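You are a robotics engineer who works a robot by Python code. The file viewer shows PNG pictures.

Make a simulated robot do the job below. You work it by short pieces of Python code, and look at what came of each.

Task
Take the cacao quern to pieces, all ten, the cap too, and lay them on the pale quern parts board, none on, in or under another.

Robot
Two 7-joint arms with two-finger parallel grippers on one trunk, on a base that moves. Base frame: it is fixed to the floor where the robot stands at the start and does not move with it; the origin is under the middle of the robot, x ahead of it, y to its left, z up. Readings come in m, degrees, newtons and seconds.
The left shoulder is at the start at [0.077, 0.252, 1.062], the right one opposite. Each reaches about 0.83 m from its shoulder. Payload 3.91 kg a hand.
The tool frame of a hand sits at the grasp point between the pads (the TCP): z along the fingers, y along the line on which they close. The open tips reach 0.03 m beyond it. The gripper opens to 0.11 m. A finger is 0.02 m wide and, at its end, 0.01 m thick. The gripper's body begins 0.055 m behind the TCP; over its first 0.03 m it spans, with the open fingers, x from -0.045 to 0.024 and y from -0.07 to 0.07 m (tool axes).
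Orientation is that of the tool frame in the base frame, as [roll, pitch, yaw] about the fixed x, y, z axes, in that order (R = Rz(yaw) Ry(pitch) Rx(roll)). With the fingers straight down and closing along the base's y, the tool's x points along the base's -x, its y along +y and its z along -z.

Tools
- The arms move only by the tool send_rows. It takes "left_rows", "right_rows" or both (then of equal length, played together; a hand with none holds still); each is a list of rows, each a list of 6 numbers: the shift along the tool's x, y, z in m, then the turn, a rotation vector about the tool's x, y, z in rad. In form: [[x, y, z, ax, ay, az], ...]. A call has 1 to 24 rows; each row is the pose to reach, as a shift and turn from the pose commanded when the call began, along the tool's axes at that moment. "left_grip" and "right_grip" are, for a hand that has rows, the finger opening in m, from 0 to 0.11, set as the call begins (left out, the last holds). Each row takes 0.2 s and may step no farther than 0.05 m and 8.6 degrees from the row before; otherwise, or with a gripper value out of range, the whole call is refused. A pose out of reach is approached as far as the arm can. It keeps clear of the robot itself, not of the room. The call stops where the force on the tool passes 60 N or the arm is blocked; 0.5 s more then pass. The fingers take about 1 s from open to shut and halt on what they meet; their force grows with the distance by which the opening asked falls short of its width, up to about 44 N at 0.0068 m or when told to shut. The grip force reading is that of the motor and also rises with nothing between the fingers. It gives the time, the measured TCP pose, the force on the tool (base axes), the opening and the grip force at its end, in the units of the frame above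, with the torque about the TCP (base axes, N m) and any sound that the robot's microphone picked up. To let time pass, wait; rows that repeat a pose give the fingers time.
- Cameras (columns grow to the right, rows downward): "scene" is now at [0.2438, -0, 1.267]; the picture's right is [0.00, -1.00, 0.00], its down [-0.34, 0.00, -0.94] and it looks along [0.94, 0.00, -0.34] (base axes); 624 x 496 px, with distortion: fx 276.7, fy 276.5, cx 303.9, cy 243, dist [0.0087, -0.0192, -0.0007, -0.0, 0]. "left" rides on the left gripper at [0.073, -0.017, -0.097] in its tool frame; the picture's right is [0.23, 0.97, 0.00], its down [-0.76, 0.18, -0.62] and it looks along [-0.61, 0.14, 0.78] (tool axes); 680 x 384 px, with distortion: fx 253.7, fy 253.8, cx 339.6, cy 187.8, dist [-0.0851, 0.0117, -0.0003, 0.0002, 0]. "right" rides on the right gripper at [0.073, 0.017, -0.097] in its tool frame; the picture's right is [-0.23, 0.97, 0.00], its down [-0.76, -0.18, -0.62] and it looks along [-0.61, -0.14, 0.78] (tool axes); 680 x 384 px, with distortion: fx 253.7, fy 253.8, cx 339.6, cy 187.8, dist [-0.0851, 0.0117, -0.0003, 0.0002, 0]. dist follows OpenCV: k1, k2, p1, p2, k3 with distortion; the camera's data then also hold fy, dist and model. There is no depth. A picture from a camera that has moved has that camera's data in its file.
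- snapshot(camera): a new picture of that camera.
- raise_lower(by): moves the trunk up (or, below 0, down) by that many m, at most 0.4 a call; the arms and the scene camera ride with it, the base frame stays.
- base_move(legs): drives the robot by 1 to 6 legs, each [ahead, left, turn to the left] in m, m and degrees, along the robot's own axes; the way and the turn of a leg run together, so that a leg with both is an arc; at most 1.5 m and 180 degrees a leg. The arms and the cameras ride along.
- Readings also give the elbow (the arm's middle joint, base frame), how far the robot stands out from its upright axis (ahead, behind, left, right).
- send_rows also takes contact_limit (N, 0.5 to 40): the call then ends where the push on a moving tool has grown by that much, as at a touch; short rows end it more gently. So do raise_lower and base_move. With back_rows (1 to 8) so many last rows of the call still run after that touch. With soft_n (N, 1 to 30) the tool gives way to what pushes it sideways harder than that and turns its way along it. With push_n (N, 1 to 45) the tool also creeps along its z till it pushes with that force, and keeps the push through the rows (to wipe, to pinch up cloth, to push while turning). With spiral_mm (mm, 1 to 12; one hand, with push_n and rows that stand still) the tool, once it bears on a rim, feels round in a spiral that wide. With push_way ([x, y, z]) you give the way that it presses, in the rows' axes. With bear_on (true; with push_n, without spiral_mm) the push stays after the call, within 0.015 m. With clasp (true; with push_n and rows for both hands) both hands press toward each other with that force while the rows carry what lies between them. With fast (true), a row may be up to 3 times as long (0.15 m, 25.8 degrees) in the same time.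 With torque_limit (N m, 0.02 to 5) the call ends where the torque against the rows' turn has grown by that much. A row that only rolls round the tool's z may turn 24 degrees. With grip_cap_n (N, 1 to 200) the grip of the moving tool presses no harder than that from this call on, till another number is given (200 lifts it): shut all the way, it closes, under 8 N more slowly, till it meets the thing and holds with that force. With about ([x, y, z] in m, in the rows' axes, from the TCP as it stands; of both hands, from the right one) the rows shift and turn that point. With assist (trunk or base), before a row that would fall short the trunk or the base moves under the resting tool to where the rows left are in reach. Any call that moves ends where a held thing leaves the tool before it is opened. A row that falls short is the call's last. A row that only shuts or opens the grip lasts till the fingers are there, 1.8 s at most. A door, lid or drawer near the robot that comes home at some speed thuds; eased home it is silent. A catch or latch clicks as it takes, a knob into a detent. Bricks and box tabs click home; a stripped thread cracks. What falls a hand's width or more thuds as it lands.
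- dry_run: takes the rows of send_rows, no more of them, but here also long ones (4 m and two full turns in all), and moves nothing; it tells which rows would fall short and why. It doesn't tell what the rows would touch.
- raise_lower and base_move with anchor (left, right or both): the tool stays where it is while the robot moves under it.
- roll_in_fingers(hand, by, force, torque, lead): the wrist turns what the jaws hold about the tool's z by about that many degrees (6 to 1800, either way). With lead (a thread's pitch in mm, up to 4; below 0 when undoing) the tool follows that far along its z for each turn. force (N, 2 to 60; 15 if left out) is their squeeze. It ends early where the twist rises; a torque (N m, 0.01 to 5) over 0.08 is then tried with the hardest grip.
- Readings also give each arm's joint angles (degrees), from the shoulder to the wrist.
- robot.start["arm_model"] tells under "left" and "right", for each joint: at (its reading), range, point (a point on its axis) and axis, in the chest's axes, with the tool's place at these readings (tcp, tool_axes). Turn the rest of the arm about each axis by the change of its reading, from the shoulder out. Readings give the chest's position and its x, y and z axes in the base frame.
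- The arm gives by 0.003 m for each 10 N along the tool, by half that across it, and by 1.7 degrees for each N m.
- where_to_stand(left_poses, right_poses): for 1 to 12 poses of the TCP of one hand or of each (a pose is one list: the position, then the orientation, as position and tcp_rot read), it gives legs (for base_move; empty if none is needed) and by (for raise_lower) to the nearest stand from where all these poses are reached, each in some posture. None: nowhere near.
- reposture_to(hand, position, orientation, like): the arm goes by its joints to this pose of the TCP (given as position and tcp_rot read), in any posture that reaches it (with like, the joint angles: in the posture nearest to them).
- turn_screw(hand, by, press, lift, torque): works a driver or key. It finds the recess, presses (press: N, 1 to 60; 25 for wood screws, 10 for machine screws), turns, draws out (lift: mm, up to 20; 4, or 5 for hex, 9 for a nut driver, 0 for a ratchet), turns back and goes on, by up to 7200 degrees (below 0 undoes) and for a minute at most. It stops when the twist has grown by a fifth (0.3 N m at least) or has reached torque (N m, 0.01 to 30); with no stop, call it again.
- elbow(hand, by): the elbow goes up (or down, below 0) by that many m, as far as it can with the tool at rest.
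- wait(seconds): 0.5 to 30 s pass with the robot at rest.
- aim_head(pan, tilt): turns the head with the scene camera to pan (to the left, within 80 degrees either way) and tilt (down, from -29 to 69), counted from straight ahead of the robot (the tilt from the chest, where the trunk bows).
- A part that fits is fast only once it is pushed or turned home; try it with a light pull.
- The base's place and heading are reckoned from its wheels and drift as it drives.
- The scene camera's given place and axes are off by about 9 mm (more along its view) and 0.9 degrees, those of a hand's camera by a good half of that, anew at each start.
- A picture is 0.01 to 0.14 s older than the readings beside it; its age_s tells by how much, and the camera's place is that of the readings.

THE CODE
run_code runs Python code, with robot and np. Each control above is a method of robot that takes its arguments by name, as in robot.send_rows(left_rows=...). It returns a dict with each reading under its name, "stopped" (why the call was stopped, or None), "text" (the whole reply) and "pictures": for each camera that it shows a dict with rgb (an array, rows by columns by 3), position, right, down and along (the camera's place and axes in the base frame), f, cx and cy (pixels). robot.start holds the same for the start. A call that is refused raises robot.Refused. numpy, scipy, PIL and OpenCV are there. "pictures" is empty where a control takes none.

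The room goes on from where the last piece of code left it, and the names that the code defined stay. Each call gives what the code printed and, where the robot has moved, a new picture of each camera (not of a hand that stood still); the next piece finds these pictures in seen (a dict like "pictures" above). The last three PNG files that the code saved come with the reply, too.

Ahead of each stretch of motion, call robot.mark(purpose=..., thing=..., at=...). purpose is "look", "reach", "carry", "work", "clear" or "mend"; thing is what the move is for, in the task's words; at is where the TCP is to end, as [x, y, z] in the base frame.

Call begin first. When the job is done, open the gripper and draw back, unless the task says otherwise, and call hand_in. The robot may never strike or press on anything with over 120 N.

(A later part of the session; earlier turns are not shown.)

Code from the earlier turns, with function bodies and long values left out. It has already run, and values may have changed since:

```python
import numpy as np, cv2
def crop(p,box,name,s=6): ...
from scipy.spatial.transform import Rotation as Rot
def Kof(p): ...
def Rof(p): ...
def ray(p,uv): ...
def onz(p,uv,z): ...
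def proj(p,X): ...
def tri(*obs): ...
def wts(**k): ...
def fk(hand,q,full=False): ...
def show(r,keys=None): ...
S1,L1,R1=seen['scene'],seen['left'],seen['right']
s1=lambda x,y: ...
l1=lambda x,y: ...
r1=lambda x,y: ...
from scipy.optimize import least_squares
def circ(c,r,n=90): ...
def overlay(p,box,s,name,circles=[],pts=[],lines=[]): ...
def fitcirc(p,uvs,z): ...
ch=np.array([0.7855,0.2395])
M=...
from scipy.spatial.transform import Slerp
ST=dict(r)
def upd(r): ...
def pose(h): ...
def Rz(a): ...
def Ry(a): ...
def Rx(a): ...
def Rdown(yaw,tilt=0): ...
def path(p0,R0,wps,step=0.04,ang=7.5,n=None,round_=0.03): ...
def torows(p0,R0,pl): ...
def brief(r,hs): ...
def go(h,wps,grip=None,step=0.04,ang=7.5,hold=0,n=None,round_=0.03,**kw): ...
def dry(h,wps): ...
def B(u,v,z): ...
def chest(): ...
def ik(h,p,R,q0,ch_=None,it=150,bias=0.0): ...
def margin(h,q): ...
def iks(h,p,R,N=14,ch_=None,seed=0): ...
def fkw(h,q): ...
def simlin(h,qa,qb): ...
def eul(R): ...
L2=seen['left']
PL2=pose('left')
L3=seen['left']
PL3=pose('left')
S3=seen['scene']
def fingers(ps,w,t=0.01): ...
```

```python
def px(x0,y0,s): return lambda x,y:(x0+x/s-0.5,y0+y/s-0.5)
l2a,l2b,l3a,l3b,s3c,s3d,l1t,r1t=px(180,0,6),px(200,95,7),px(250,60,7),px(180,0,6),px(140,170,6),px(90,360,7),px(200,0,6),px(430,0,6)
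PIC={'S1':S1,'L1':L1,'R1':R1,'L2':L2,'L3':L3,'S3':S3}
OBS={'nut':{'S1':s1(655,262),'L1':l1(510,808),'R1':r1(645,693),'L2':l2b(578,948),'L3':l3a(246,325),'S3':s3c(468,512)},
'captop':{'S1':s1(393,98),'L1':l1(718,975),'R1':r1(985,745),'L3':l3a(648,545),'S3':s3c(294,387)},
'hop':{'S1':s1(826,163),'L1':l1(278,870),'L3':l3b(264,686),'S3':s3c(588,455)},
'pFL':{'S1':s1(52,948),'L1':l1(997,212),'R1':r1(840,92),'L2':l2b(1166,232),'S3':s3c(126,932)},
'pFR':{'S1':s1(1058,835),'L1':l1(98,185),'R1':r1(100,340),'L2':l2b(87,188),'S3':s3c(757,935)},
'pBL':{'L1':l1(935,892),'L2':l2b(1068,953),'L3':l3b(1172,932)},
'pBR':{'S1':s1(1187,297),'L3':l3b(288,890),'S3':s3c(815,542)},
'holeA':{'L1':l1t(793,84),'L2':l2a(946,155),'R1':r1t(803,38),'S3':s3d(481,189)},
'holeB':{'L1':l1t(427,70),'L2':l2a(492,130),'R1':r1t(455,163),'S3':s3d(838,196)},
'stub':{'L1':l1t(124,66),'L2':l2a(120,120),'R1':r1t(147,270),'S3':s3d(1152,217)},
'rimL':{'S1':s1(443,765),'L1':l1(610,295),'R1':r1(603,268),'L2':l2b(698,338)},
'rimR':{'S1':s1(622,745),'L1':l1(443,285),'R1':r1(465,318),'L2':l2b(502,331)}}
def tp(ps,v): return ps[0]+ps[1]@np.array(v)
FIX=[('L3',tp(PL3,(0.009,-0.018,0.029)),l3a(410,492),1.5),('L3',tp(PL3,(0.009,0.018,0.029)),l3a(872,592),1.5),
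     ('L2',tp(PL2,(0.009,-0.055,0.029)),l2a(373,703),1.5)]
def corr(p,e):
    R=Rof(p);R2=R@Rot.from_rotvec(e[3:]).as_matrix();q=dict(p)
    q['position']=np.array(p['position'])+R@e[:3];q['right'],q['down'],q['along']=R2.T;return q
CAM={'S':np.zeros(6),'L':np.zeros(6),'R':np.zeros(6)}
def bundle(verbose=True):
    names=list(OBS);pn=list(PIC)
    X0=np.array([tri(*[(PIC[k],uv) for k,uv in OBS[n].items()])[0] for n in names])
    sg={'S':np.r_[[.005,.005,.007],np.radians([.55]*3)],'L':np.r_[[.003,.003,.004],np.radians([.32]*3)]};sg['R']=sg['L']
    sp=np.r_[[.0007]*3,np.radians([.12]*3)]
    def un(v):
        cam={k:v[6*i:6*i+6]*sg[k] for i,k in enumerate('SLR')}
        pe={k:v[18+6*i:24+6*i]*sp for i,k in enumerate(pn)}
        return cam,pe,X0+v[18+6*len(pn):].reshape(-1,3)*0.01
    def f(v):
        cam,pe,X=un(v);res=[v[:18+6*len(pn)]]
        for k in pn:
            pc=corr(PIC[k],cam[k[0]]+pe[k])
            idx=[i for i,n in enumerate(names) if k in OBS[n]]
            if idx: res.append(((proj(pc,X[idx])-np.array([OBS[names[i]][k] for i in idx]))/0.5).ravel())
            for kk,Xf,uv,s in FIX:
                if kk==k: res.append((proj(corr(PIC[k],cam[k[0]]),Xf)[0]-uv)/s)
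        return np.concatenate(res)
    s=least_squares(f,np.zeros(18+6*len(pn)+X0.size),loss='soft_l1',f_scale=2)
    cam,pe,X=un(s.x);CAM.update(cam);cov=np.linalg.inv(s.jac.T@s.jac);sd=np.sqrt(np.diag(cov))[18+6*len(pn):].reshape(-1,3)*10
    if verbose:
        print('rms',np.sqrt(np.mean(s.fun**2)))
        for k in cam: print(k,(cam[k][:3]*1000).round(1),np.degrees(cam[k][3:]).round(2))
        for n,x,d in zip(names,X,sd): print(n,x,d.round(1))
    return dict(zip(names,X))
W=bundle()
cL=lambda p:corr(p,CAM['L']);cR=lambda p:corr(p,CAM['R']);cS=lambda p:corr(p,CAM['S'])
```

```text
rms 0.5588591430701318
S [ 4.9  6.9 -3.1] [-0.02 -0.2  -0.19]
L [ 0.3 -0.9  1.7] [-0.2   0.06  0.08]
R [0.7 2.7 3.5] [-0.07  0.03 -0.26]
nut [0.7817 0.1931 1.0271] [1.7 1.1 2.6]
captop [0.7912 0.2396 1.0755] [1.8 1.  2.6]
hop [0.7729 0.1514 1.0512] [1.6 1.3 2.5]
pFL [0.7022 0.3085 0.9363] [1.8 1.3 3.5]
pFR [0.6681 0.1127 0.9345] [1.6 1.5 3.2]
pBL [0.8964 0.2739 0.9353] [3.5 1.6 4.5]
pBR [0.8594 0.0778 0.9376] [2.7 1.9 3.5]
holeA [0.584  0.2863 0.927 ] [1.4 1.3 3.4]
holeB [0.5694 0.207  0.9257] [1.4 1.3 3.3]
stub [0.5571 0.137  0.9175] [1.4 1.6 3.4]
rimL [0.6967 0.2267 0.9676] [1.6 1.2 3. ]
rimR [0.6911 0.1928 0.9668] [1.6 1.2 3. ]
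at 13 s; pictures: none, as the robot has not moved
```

```python
cq=W['nut'][:2].copy();ch=W['captop'][:2].copy();cf=W['hop'][:2].copy()
M=[((*cq,1.002),0.0645),((*cq,0.974),0.0645),((*cq,0.946),0.0645),((*cq,0.967),0.0955),((*cq,0.967),0.0885),((*ch,1.002),0.0125),((*ch,1.058),0.0125),((*ch,1.061),0.0087),((*ch,1.071),0.0087),((*ch,1.0755),0.0055),((*cf,1.0505),0.025),((*cf,1.002),0.013),((*cq,1.002),0.0145),((*cq,1.014),0.0145),((*cq,1.027),0.008)]
overlay(cL(L3),(180,0,400,170),6,'a.png',M)
overlay(cS(S1),(10,270,220,450),6,'b.png',M)
overlay(cL(L2),(200,95,380,245),7,'c.png',M)
```

```text
at 13 s; pictures: a.png, b.png, c.png
```

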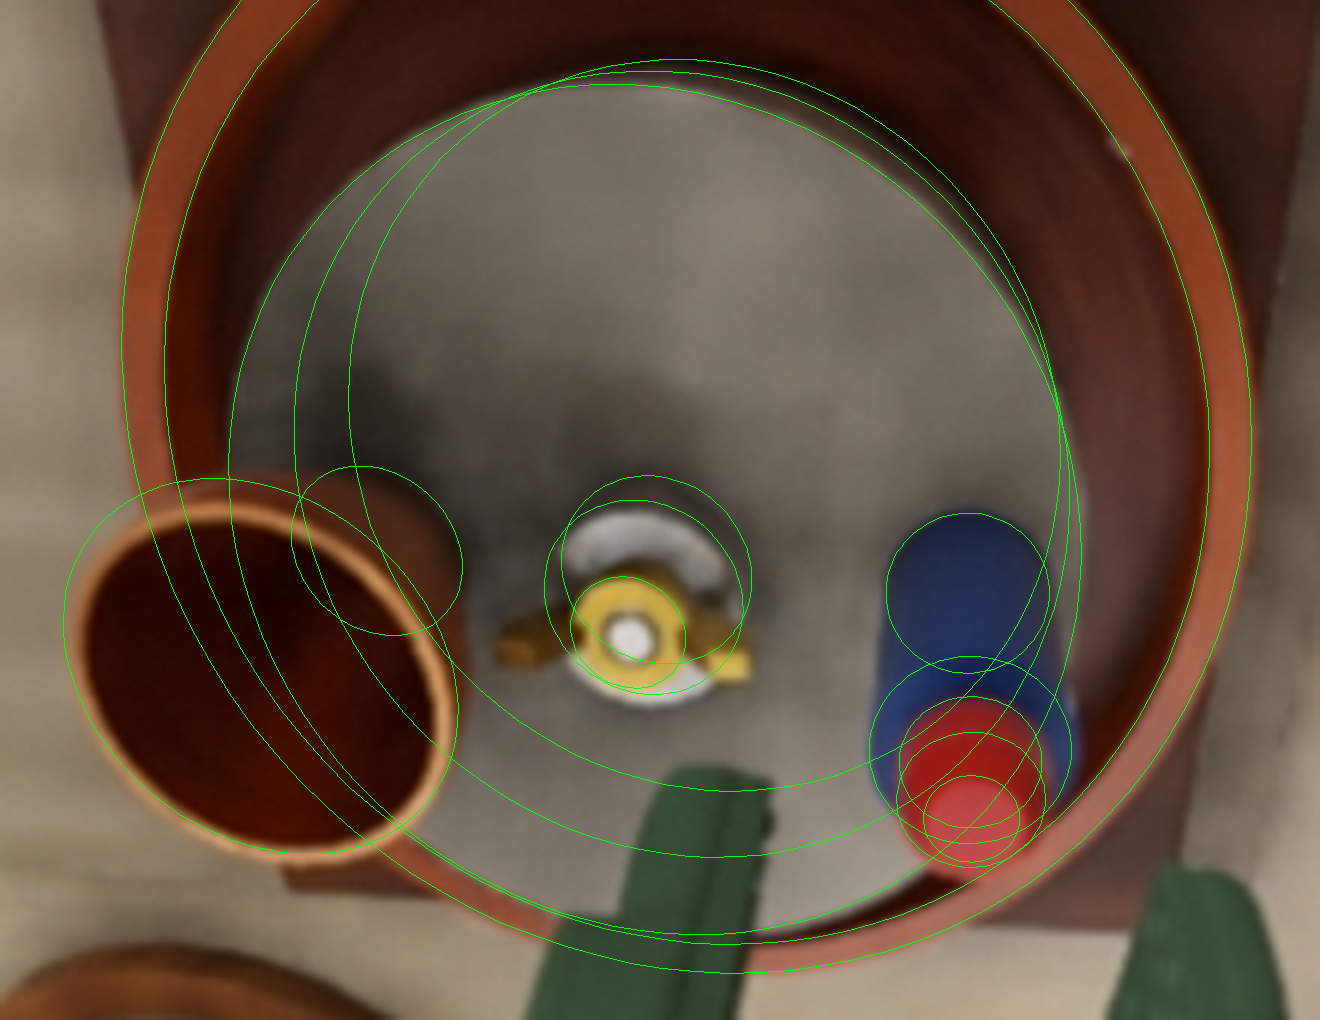

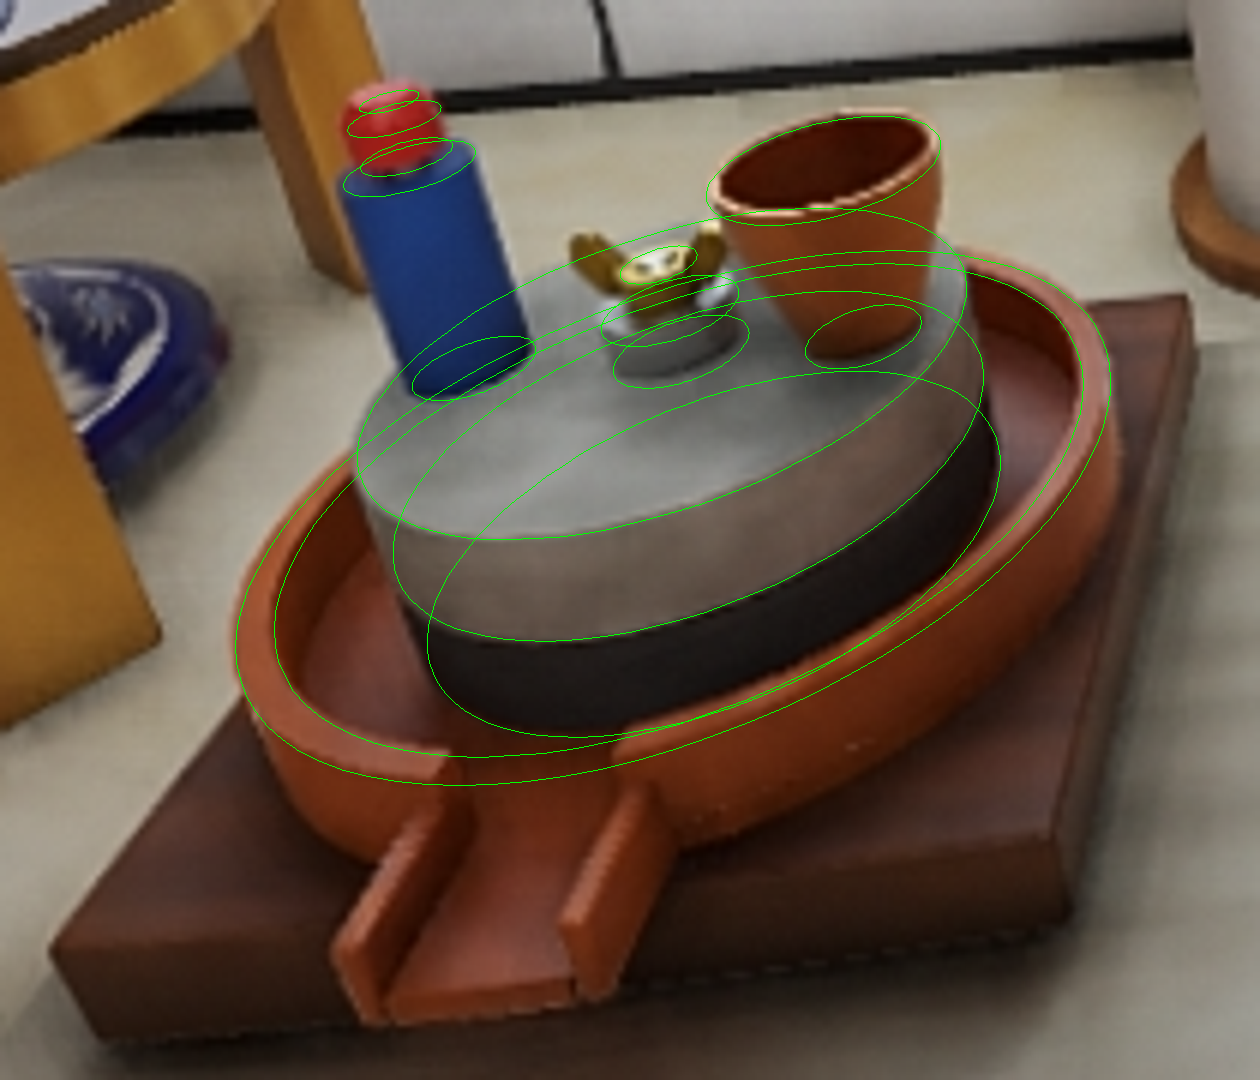

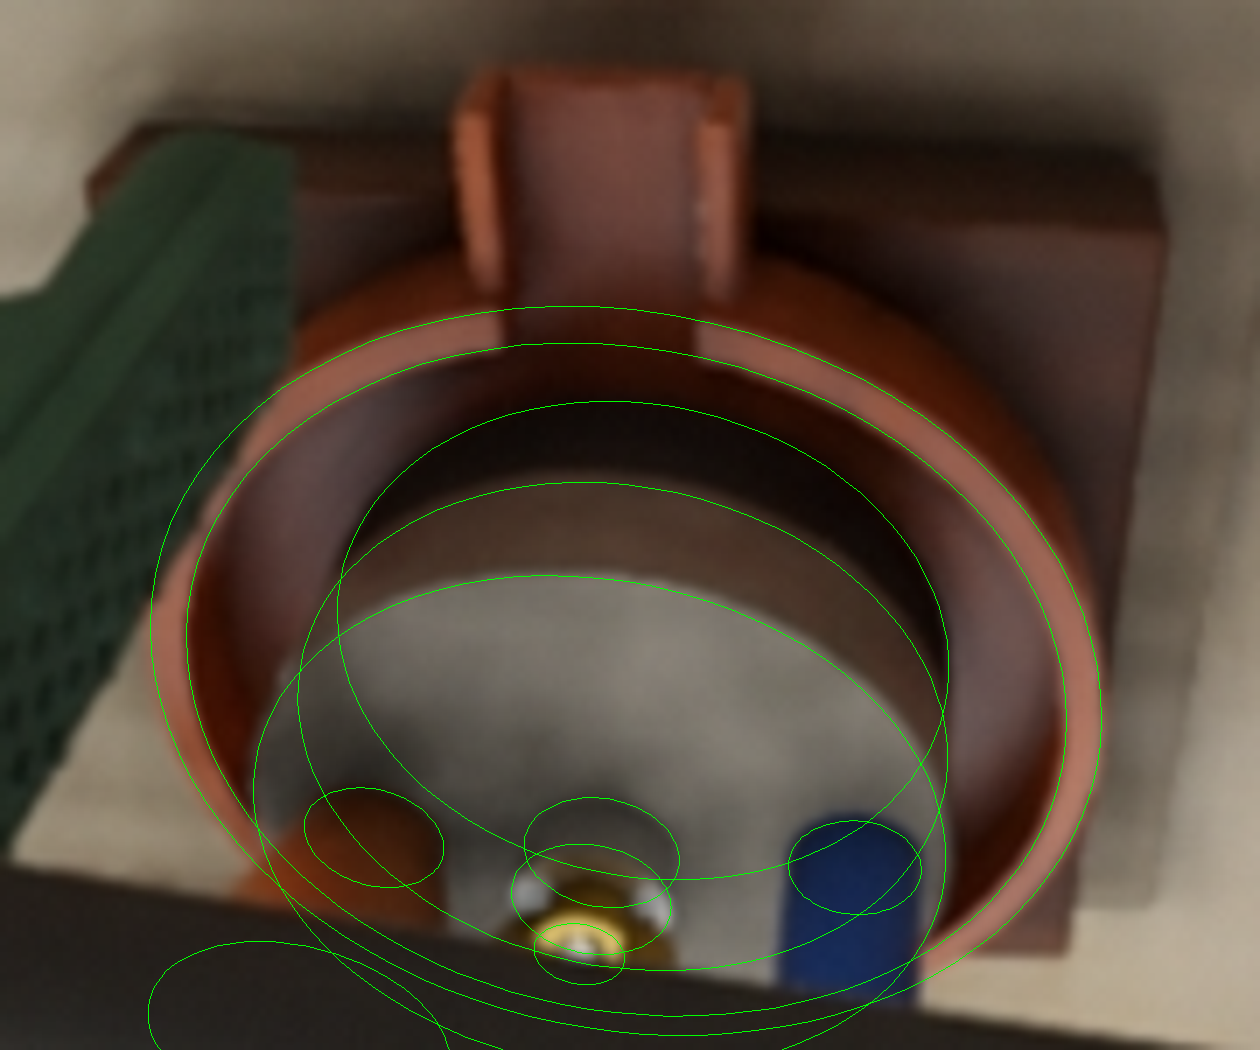

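```python
robot.mark(purpose="reach",thing="cap",at=[0.7912,0.24,1.094])
r=go('left',[([0.7905,0.24,1.112],Rdown(-20)),([0.7912,0.24,1.094],Rdown(-20))],step=0.02)
L4=robot.snapshot(camera='left')['pictures']['left'];PL4=pose('left')
S4=robot.snapshot(camera='scene')['pictures']['scene']
overlay(cL(L4),(260,60,420,220),6,'a.png',M[5:10],[],fingers(PL4,0.0359))
overlay(cS(S4),(150,190,270,290),9,'b.png',[],[],fingers(PL4,0.0359))
```

```text
t 14.3 stopped: None
  left [0.7921, 0.2392, 1.0952] [179.9, 0.3, 160.0] F [0.5, -0.1, 0.0] M [0.01, 0.02, 0.01] w 0.0359 gf 0.1 q [124.8, 43.7, -91.8, 78.4, -82.7, 98.4, -144.4]
  > left joints allow a turn about the tool's z of: [20.0, -320.0]
at 14 s; pictures: scene, left, a.png, b.png
```

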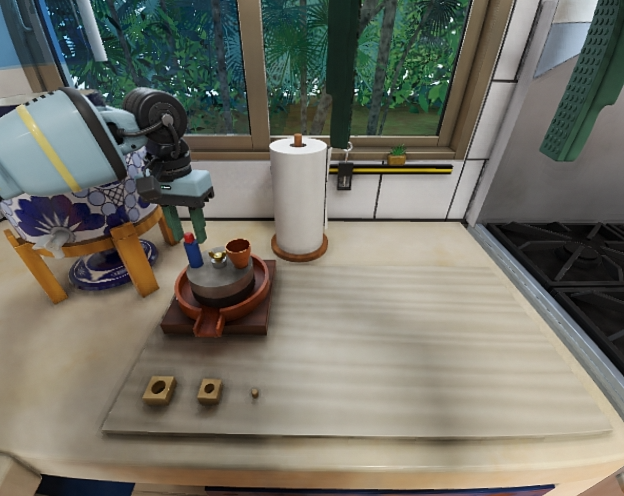

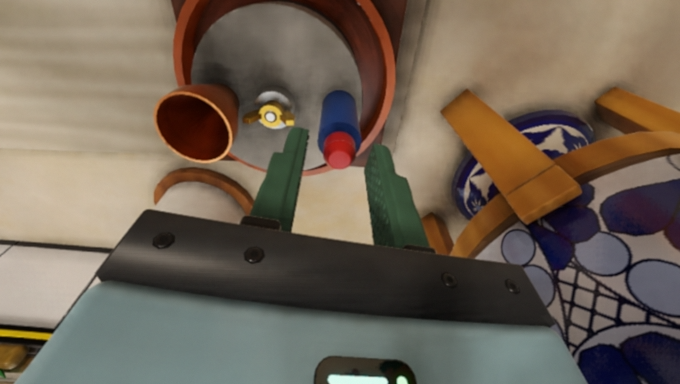

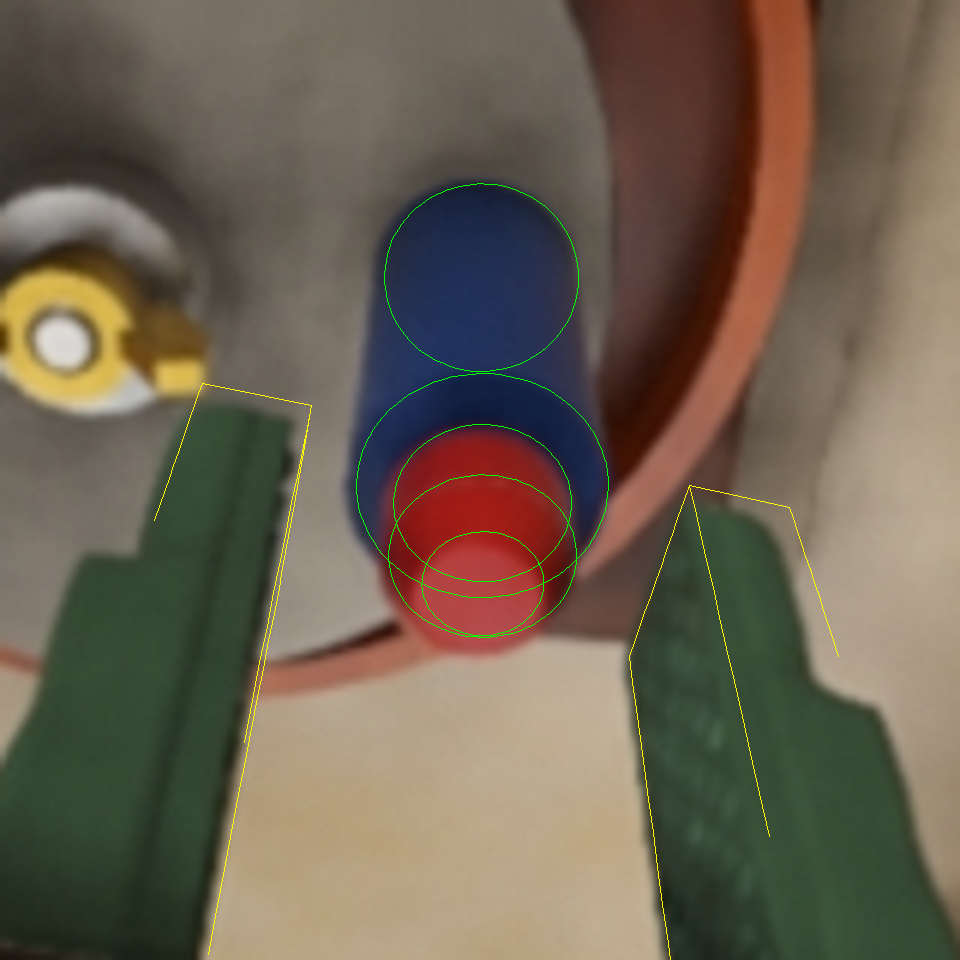

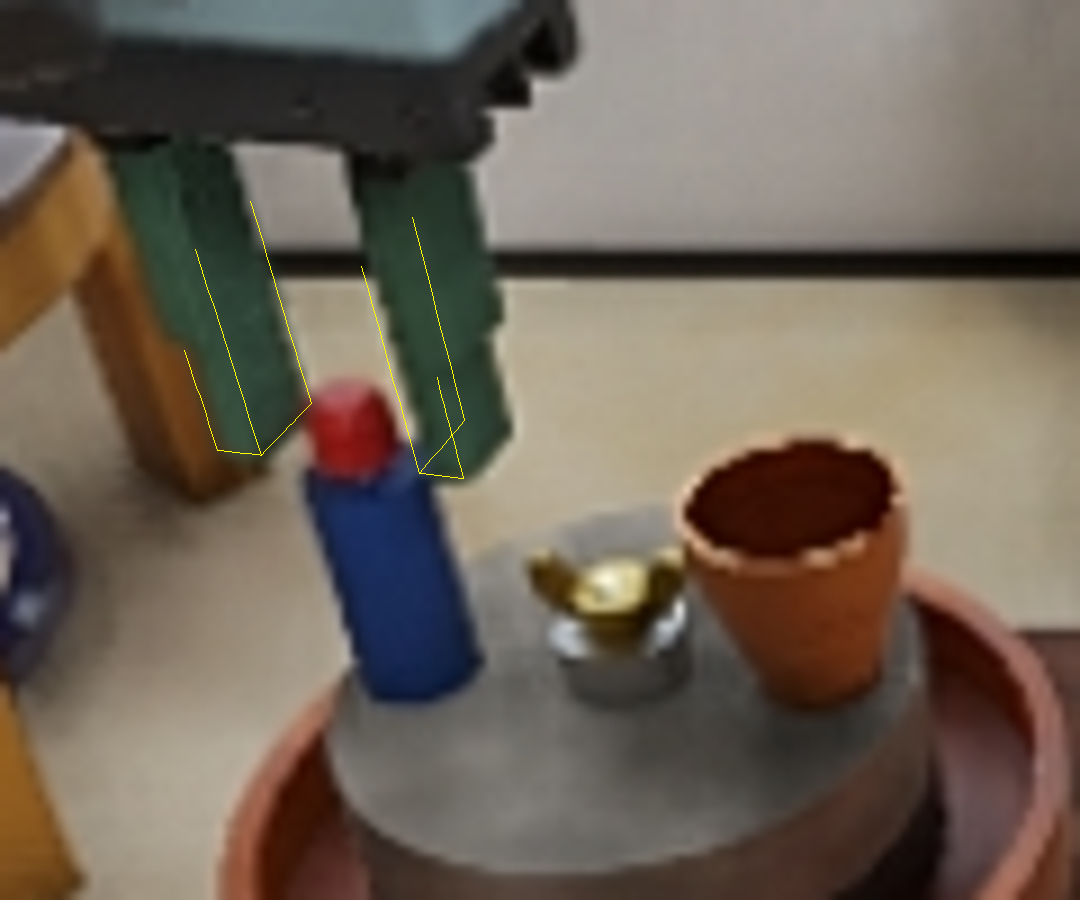

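```python
robot.mark(purpose="reach",thing="cap",at=[0.7915,0.2395,1.094])
p,R=pose('left')
r=go('left',[(p+[0,0,-0.001],R)],grip=0.0,grip_cap_n=25,hold=1)
robot.mark(purpose="work",thing="cap",at=[0.7915,0.2395,1.108])
p,R=pose('left')
r=go('left',[(p+[0,0,0.012],R)],step=0.002,contact_limit=10)
L5=robot.snapshot(camera='left')['pictures']['left'];PL5=pose('left')
S5=robot.snapshot(camera='scene')['pictures']['scene']
crop(L5,(260,60,420,220),'a.png',6);crop(S5,(150,190,270,290),'b.png',9)
```

```text
t 15.2 stopped: None
  left [0.7933, 0.2396, 1.0939] [-179.8, 0.0, 159.9] F [0.5, 0.4, 0.3] M [-0.01, -0.01, -0.02] w 0.0175 gf 3.5 q [124.6, 43.7, -91.7, 78.0, -82.4, 98.4, -144.7]
  > left joints allow a turn about the tool's z of: [20.0, -320.0]
t 16.8 stopped: None
  left [0.7931, 0.2383, 1.1063] [-179.8, 0.1, 159.9] F [0.0, 0.2, -1.3] M [0.0, 0.0, -0.04] w 0.0169 gf 25.9 q [127.4, 43.3, -93.5, 77.2, -80.6, 98.7, -145.0]
  > left joints allow a turn about the tool's z of: [20.0, -320.0]
at 17 s; pictures: scene, left, a.png, b.png
```

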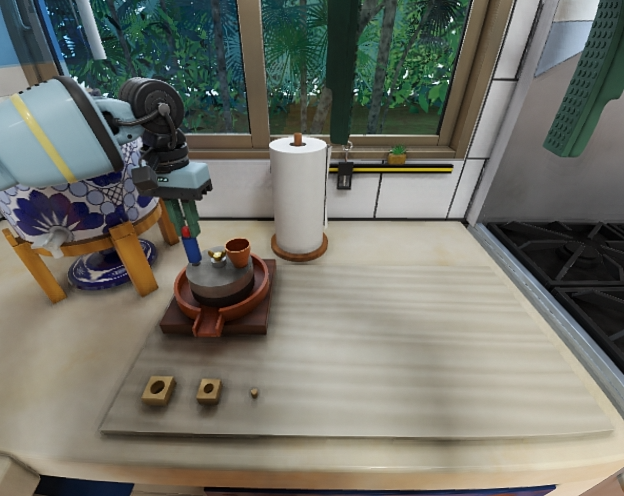

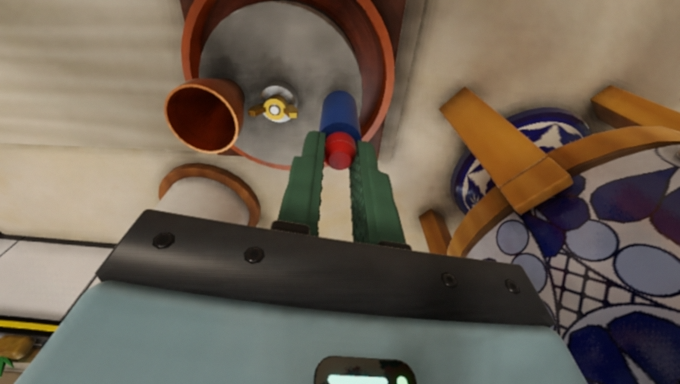

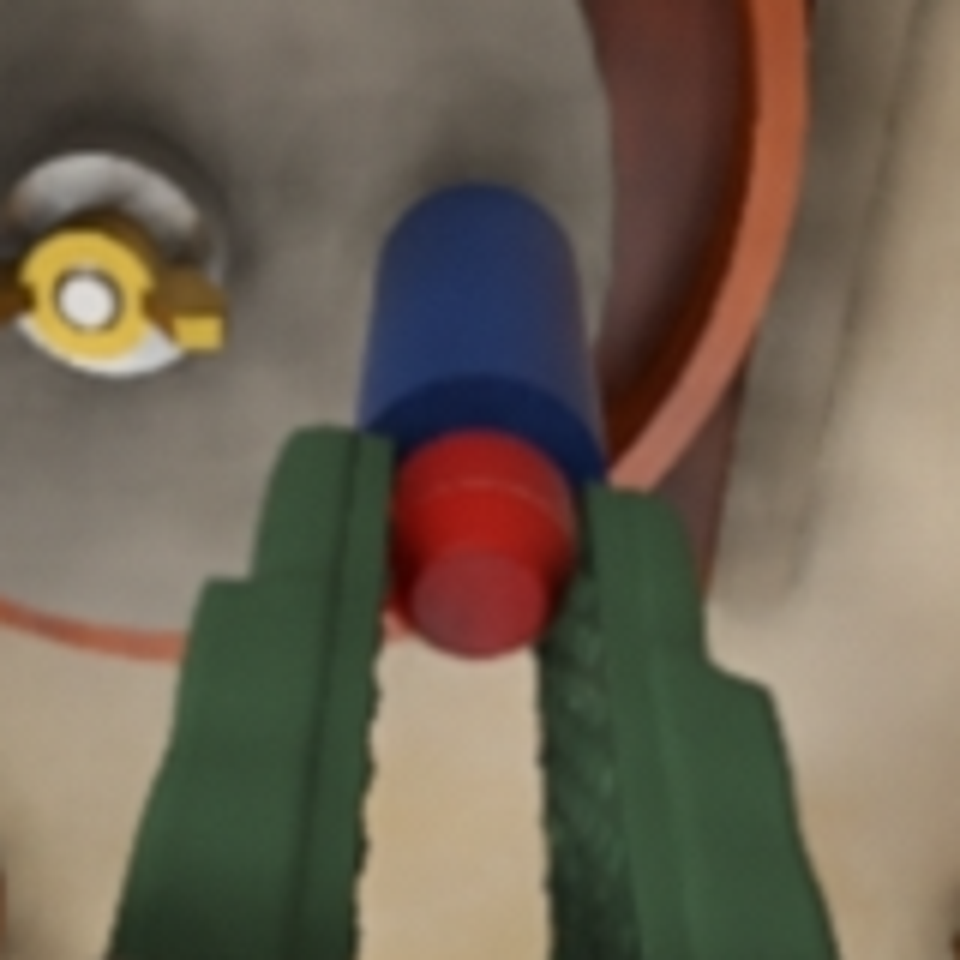

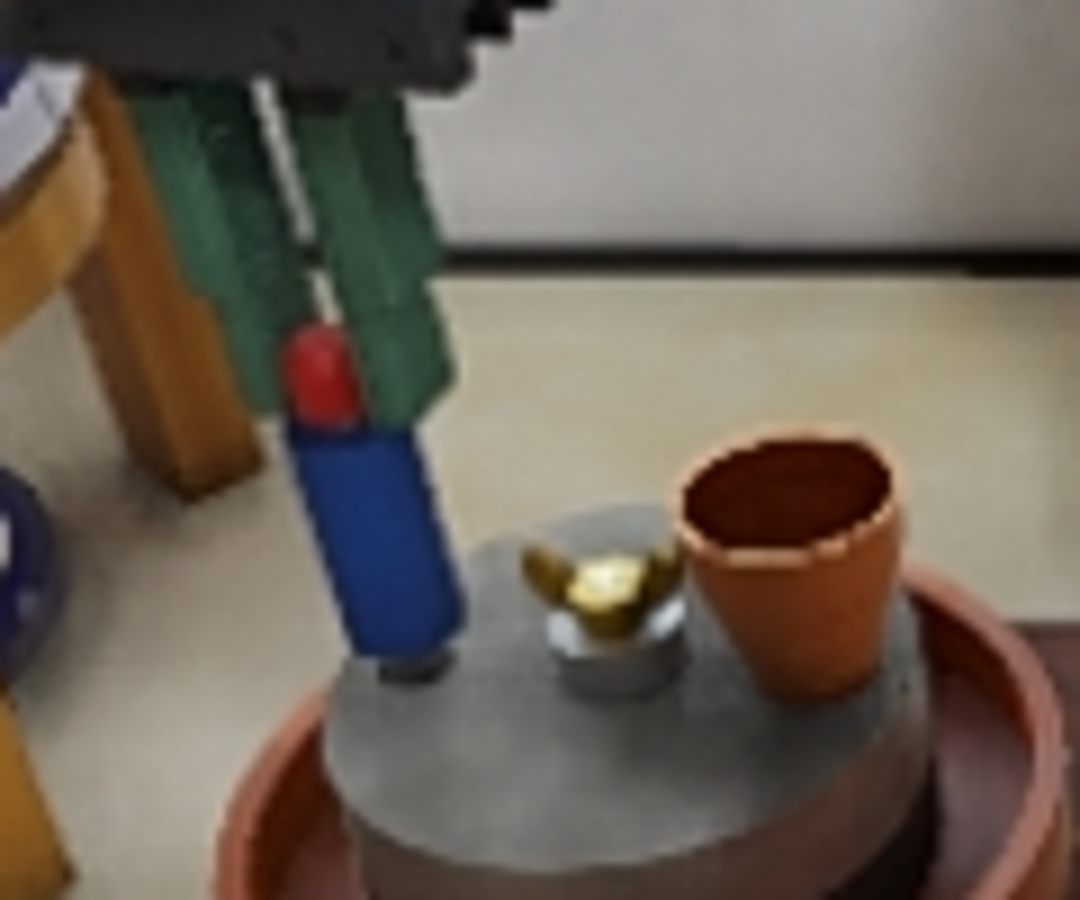

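```python
robot.mark(purpose="carry",thing="handle (peg, grip and cap)",at=[0.7925,0.2395,1.145])
p,R=pose('left')
r=go('left',[([0.7925,0.239,1.145],R)],step=0.013)
L6=robot.snapshot(camera='left')['pictures']['left'];PL6=pose('left')
S6=robot.snapshot(camera='scene')['pictures']['scene']
crop(L6,(280,50,400,180),'a.png',8);crop(S6,(150,180,270,290),'b.png',9)
```

```text
t 17.9 stopped: None
  left [0.7934, 0.2391, 1.1445] [-179.8, 0.0, 159.9] F [0.4, 0.3, -1.0] M [0.0, 0.03, 0.01] w 0.0169 gf 25.6 q [130.4, 41.7, -91.9, 74.0, -79.5, 103.0, -146.0]
  > left joints allow a turn about the tool's z of: [20.0, -320.0]
at 18 s; pictures: scene, left, a.png, b.png
```

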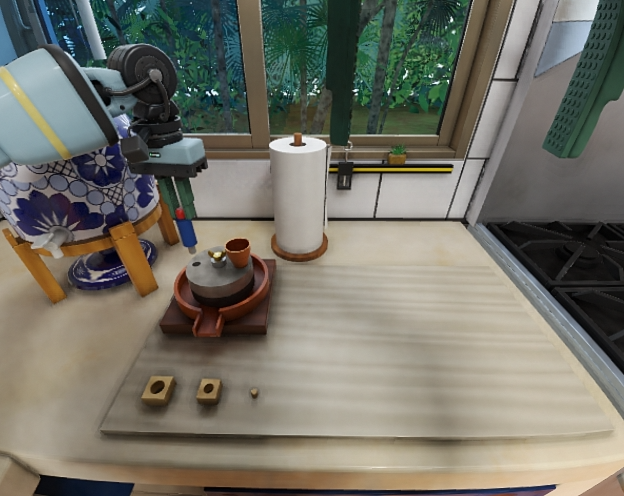

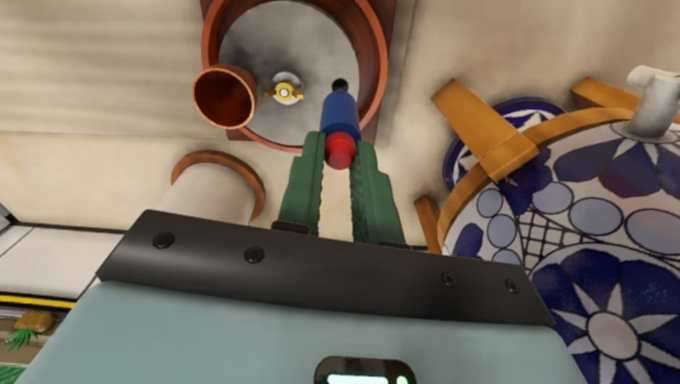

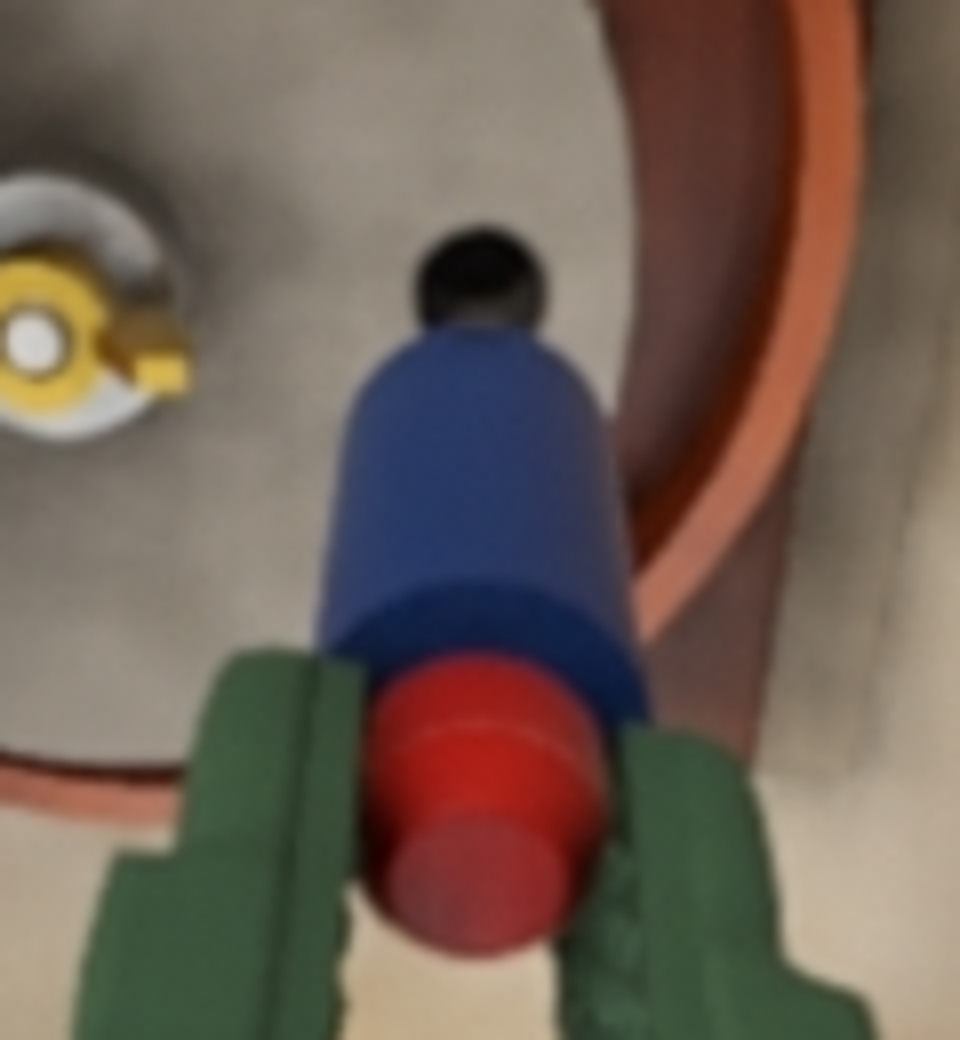

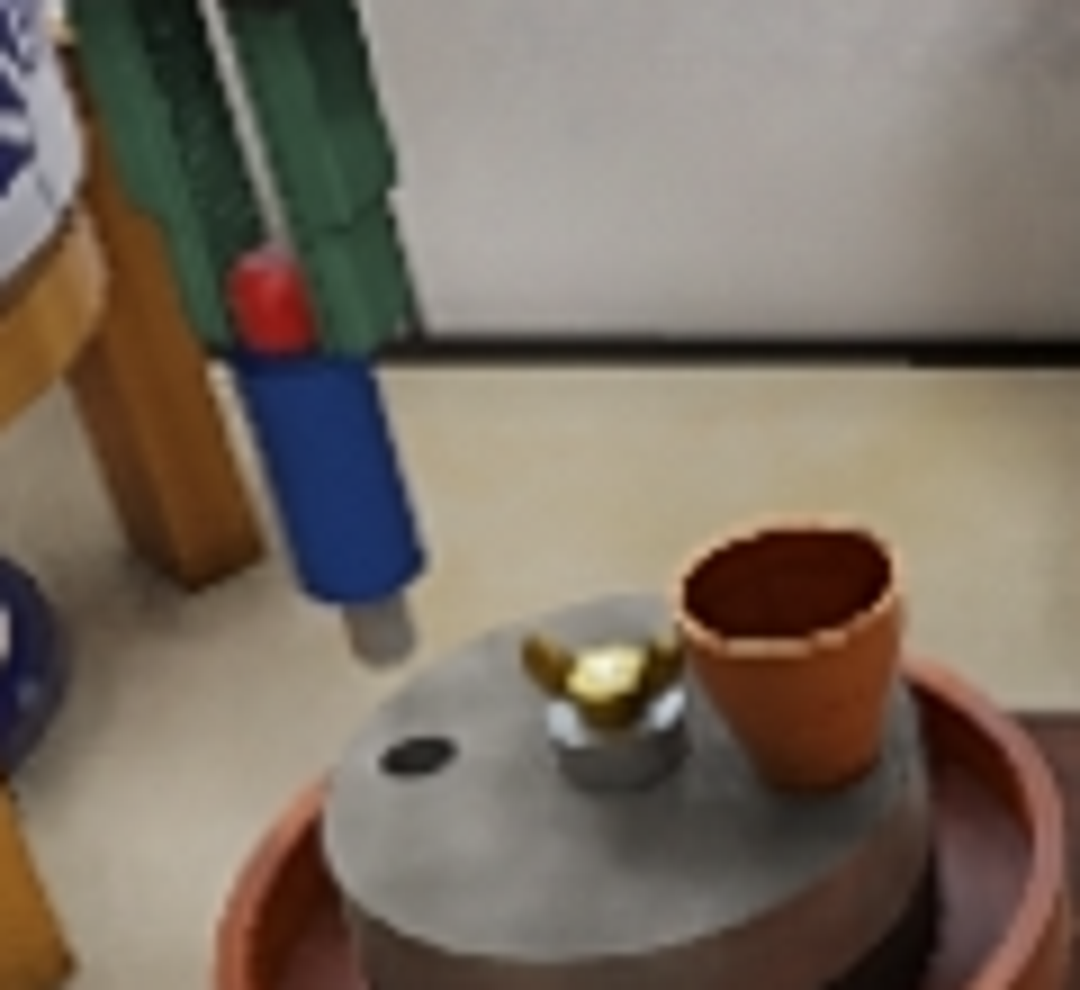

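```python
l6,s6=px(280,50,8),px(150,180,9)
print('hole',tri((cL(L6),l6(481,287)),(cS(S6),s6(418,756))),onz(cL(L6),l6(481,287),1.002))
for z in [1.002]:
    print('hole d',np.linalg.norm(onz(cL(L6),l6(416,287),z)-onz(cL(L6),l6(547,290),z)))
print('holeB d',np.linalg.norm(onz(cL(L2),l2a(449,126),0.9265)-onz(cL(L2),l2a(535,134),0.9265)),'holeA d',np.linalg.norm(onz(cL(L2),l2a(890,153),0.9265)-onz(cL(L2),l2a(1002,157),0.9265)))
p,R=PL6
ct=tri((cL(L6),l6(477,882)),(cS(S6),s6(268,265)));print('cap top',ct,R.T@(ct[0]-p))
ax=np.array([0.7918,0.2393])
MM=[((*ax,1.127),0.0055),((*ax,1.122),0.009),((*ax,1.112),0.009),((*ax,1.1085),0.013),((*ax,1.0515),0.013),((*ax,1.033),0.0065)]
overlay(cL(L6),(280,50,400,180),8,'a.png',MM);overlay(cS(S6),(150,180,270,290),9,'b.png',MM)
```

```text
hole (array([0.7895, 0.2406, 1.003 ]), [0.0008, 0.0008]) [0.7894 0.2413 1.002 ]
hole d 0.015184063623993917
holeB d 0.015247632548906135 holeA d 0.019854173088002493
cap top (array([0.7912, 0.2414, 1.1273]), [0.0003, 0.0003]) [0.0029 0.0014 0.0172]
at 18 s; pictures: a.png, b.png
```

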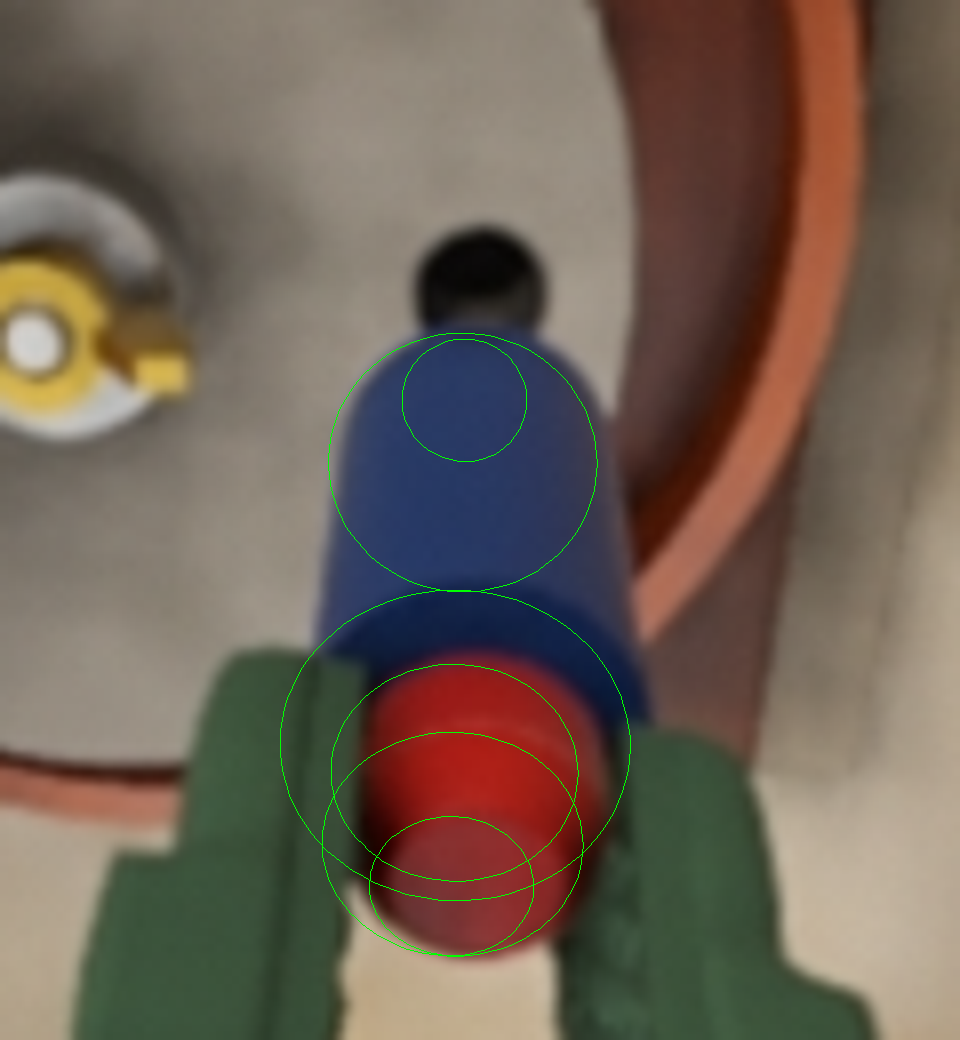

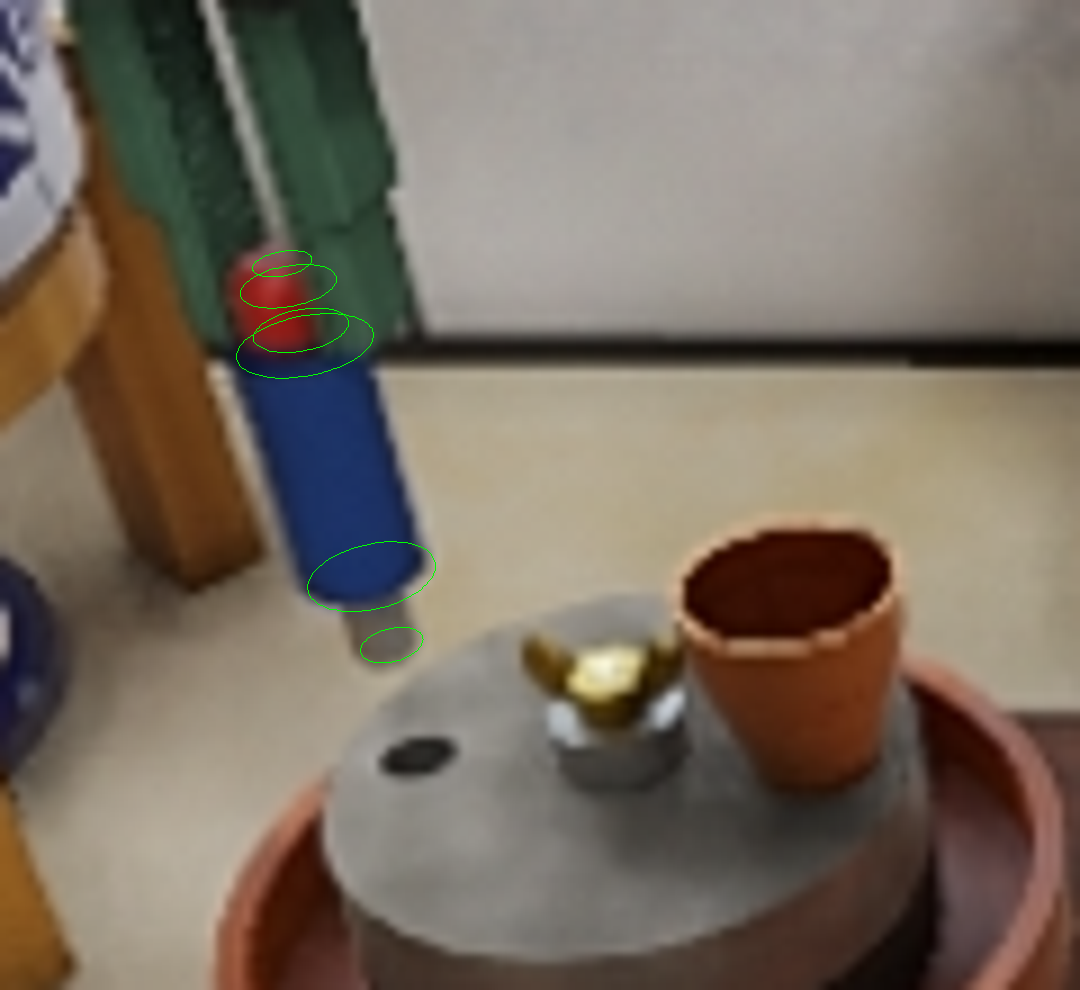

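```python
def plan2(wl,wr,step=0.04,ang=7.5,n=None,round_=0.03):
    pl0,pr0=pose('left'),pose('right')
    N=n or max(len(path(*pl0,wl,step,ang)),len(path(*pr0,wr,step,ang)))
    return torows(*pl0,path(*pl0,wl,step,ang,N,round_)),torows(*pr0,path(*pr0,wr,step,ang,N,round_))
def go2(wl,wr,lg=None,rg=None,step=0.04,ang=7.5,n=None,hold=0,round_=0.03,**kw):
    a,b=plan2(wl,wr,step,ang,n,round_);a+=[a[-1]]*hold;b+=[b[-1]]*hold
    k=dict(left_rows=a,right_rows=b)
    if lg is not None:k['left_grip']=lg
    if rg is not None:k['right_grip']=rg
    r=upd(robot.send_rows(**k,**kw));brief(r,['left','right']);return r
def dry2(wl,wr):
    f=lambda h,w:torows(*pose(h),[(np.array(x[0],float),x[1]) for x in w])
    try: print(robot.dry_run(left_rows=f('left',wl),right_rows=f('right',wr))['text'])
    except robot.Refused as e: print('REF',e)
hB=W['holeB'];off=np.array([0.004,-0.0022]);RL=Rdown(-20)
pB=lambda z:np.array([*(hB[:2]+off),z])
for hd in [55,70]:
    RR=Rdown(hd,60);g=np.array([hB[0],hB[1],0.960]);tc=g-0.018*RR[:,2];pre=tc-0.07*RR[:,2]
    print(hd,tc,pre)
    q,e,el=ik('right',tc,RR,ST['right_joint angles'],bias=0.3,it=80);print(q.round(0),e,el)
    dry2([(pB(1.069),RL),(pB(1.021),RL),(pB(1.021),RL),(pB(1.06),RL)],[(pre,RR),(pre,RR),(tc,RR),(tc,RR)])
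p,R=PL6
box=[[tp(PL6,v) for v in [(0.024,-0.07,-0.055),(0.024,0.07,-0.055),(-0.045,0.07,-0.055),(-0.045,-0.07,-0.055),(0.024,-0.07,-0.055)]],[tp(PL6,(0.073,-0.017,-0.097)),tp(PL6,(0.093,-0.017,-0.097))],[tp(PL6,(0,0,-0.19)),tp(PL6,(0,0,0))]]
overlay(cS(S6),(90,30,230,220),6,'a.png',[],[tp(PL6,(0.073,-0.017,-0.097))],box)
```

```text
55 [0.5605 0.1942 0.969 ] [0.5257 0.1445 1.004 ]
[  95.   10.  -94.  111. -147.   39. -134.] 3.803616107889322e-16 [ 0.394  -0.2404  1.0759]
every row is in reach
70 [0.5641 0.1923 0.969 ] [0.5434 0.1353 1.004 ]
[ 115.    6. -113.  104. -131.   10. -138.] 4.585444363008201e-16 [ 0.4152 -0.2315  1.1832]
every row is in reach
at 18 s; pictures: scene, a.png
```

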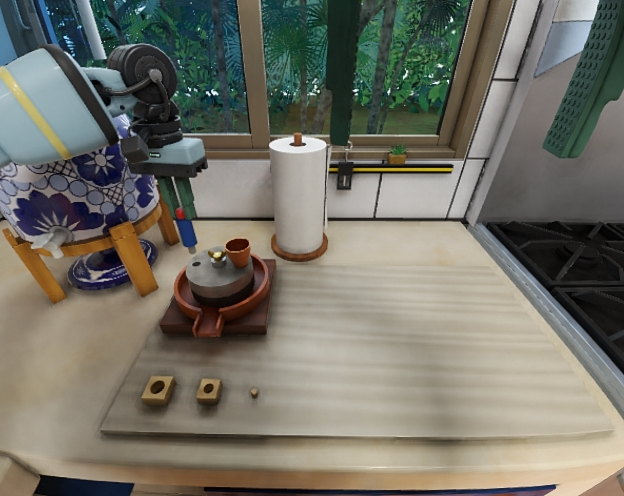

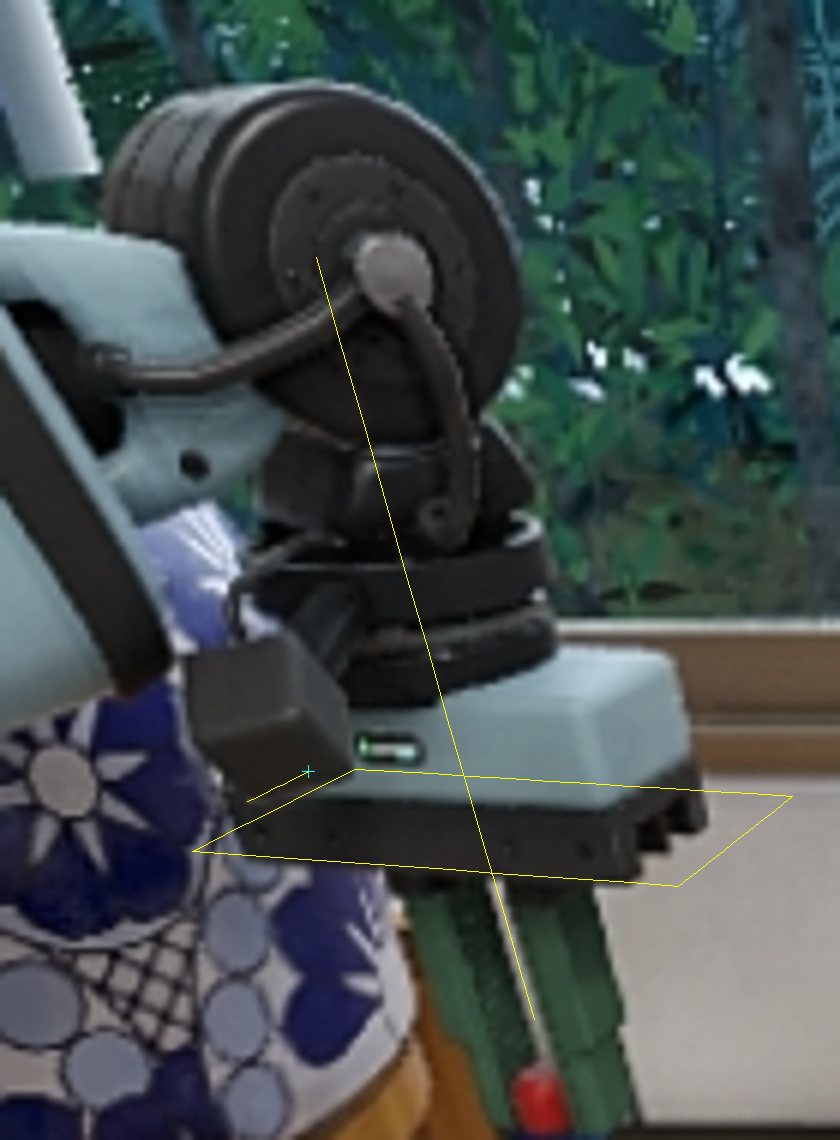

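```python
RR=Rdown(62,60);g=np.array([hB[0],hB[1],0.960]);tc=g-0.018*RR[:,2];pre=tc-0.085*RR[:,2]
R0r=pose('right')[1];Rmid=Slerp([0,1],Rot.from_matrix([R0r,RR]))(0.8).as_matrix()
wl=[([0.70,0.229,1.145],RL),(pB(1.069),RL)];wr=[([0.50,0.05,1.09],Rmid),(pre,RR)]
a,b=plan2(wl,wr);print(len(a));print(robot.dry_run(left_rows=a,right_rows=b)['text'])
robot.mark(purpose="carry",thing="handle (peg, grip and cap)",at=[float(v) for v in pB(1.069)])
r=go2(wl,wr,rg=0.05)
L7=robot.snapshot(camera='left')['pictures']['left'];PL7=pose('left')
R7=robot.snapshot(camera='right')['pictures']['right'];PR7=pose('right')
S7=robot.snapshot(camera='scene')['pictures']['scene']
crop(L7,(280,50,400,180),'a.png',8);crop(R7,(240,20,440,200),'b.png',5);crop(S7,(130,280,300,440),'c.png',6)
```

```text
14
every row is in reach
t 21.2 stopped: None
  left [0.5746, 0.2052, 1.0695] [-179.7, 0.0, 160.2] F [-0.3, -0.4, -0.7] M [0.0, -0.01, 0.03] w 0.0169 gf 25.5 q [127.1, 51.2, -92.0, 126.6, -76.6, 91.9, -103.9]
  right [0.5269, 0.1264, 1.0118] [-179.7, 59.9, -117.4] F [0.6, 0.4, -0.1] M [-0.02, -0.01, -0.01] w 0.0499 gf 0.1 q [100.1, 23.7, -92.4, 122.0, -128.5, 33.4, -150.6]
  > left joints allow a turn about the tool's z of: [70.0, -280.0]
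  > right joints allow a turn about the tool's z of: [280.0, -70.0]
at 21 s; pictures: scene, right, left, a.png, b.png, c.png
```

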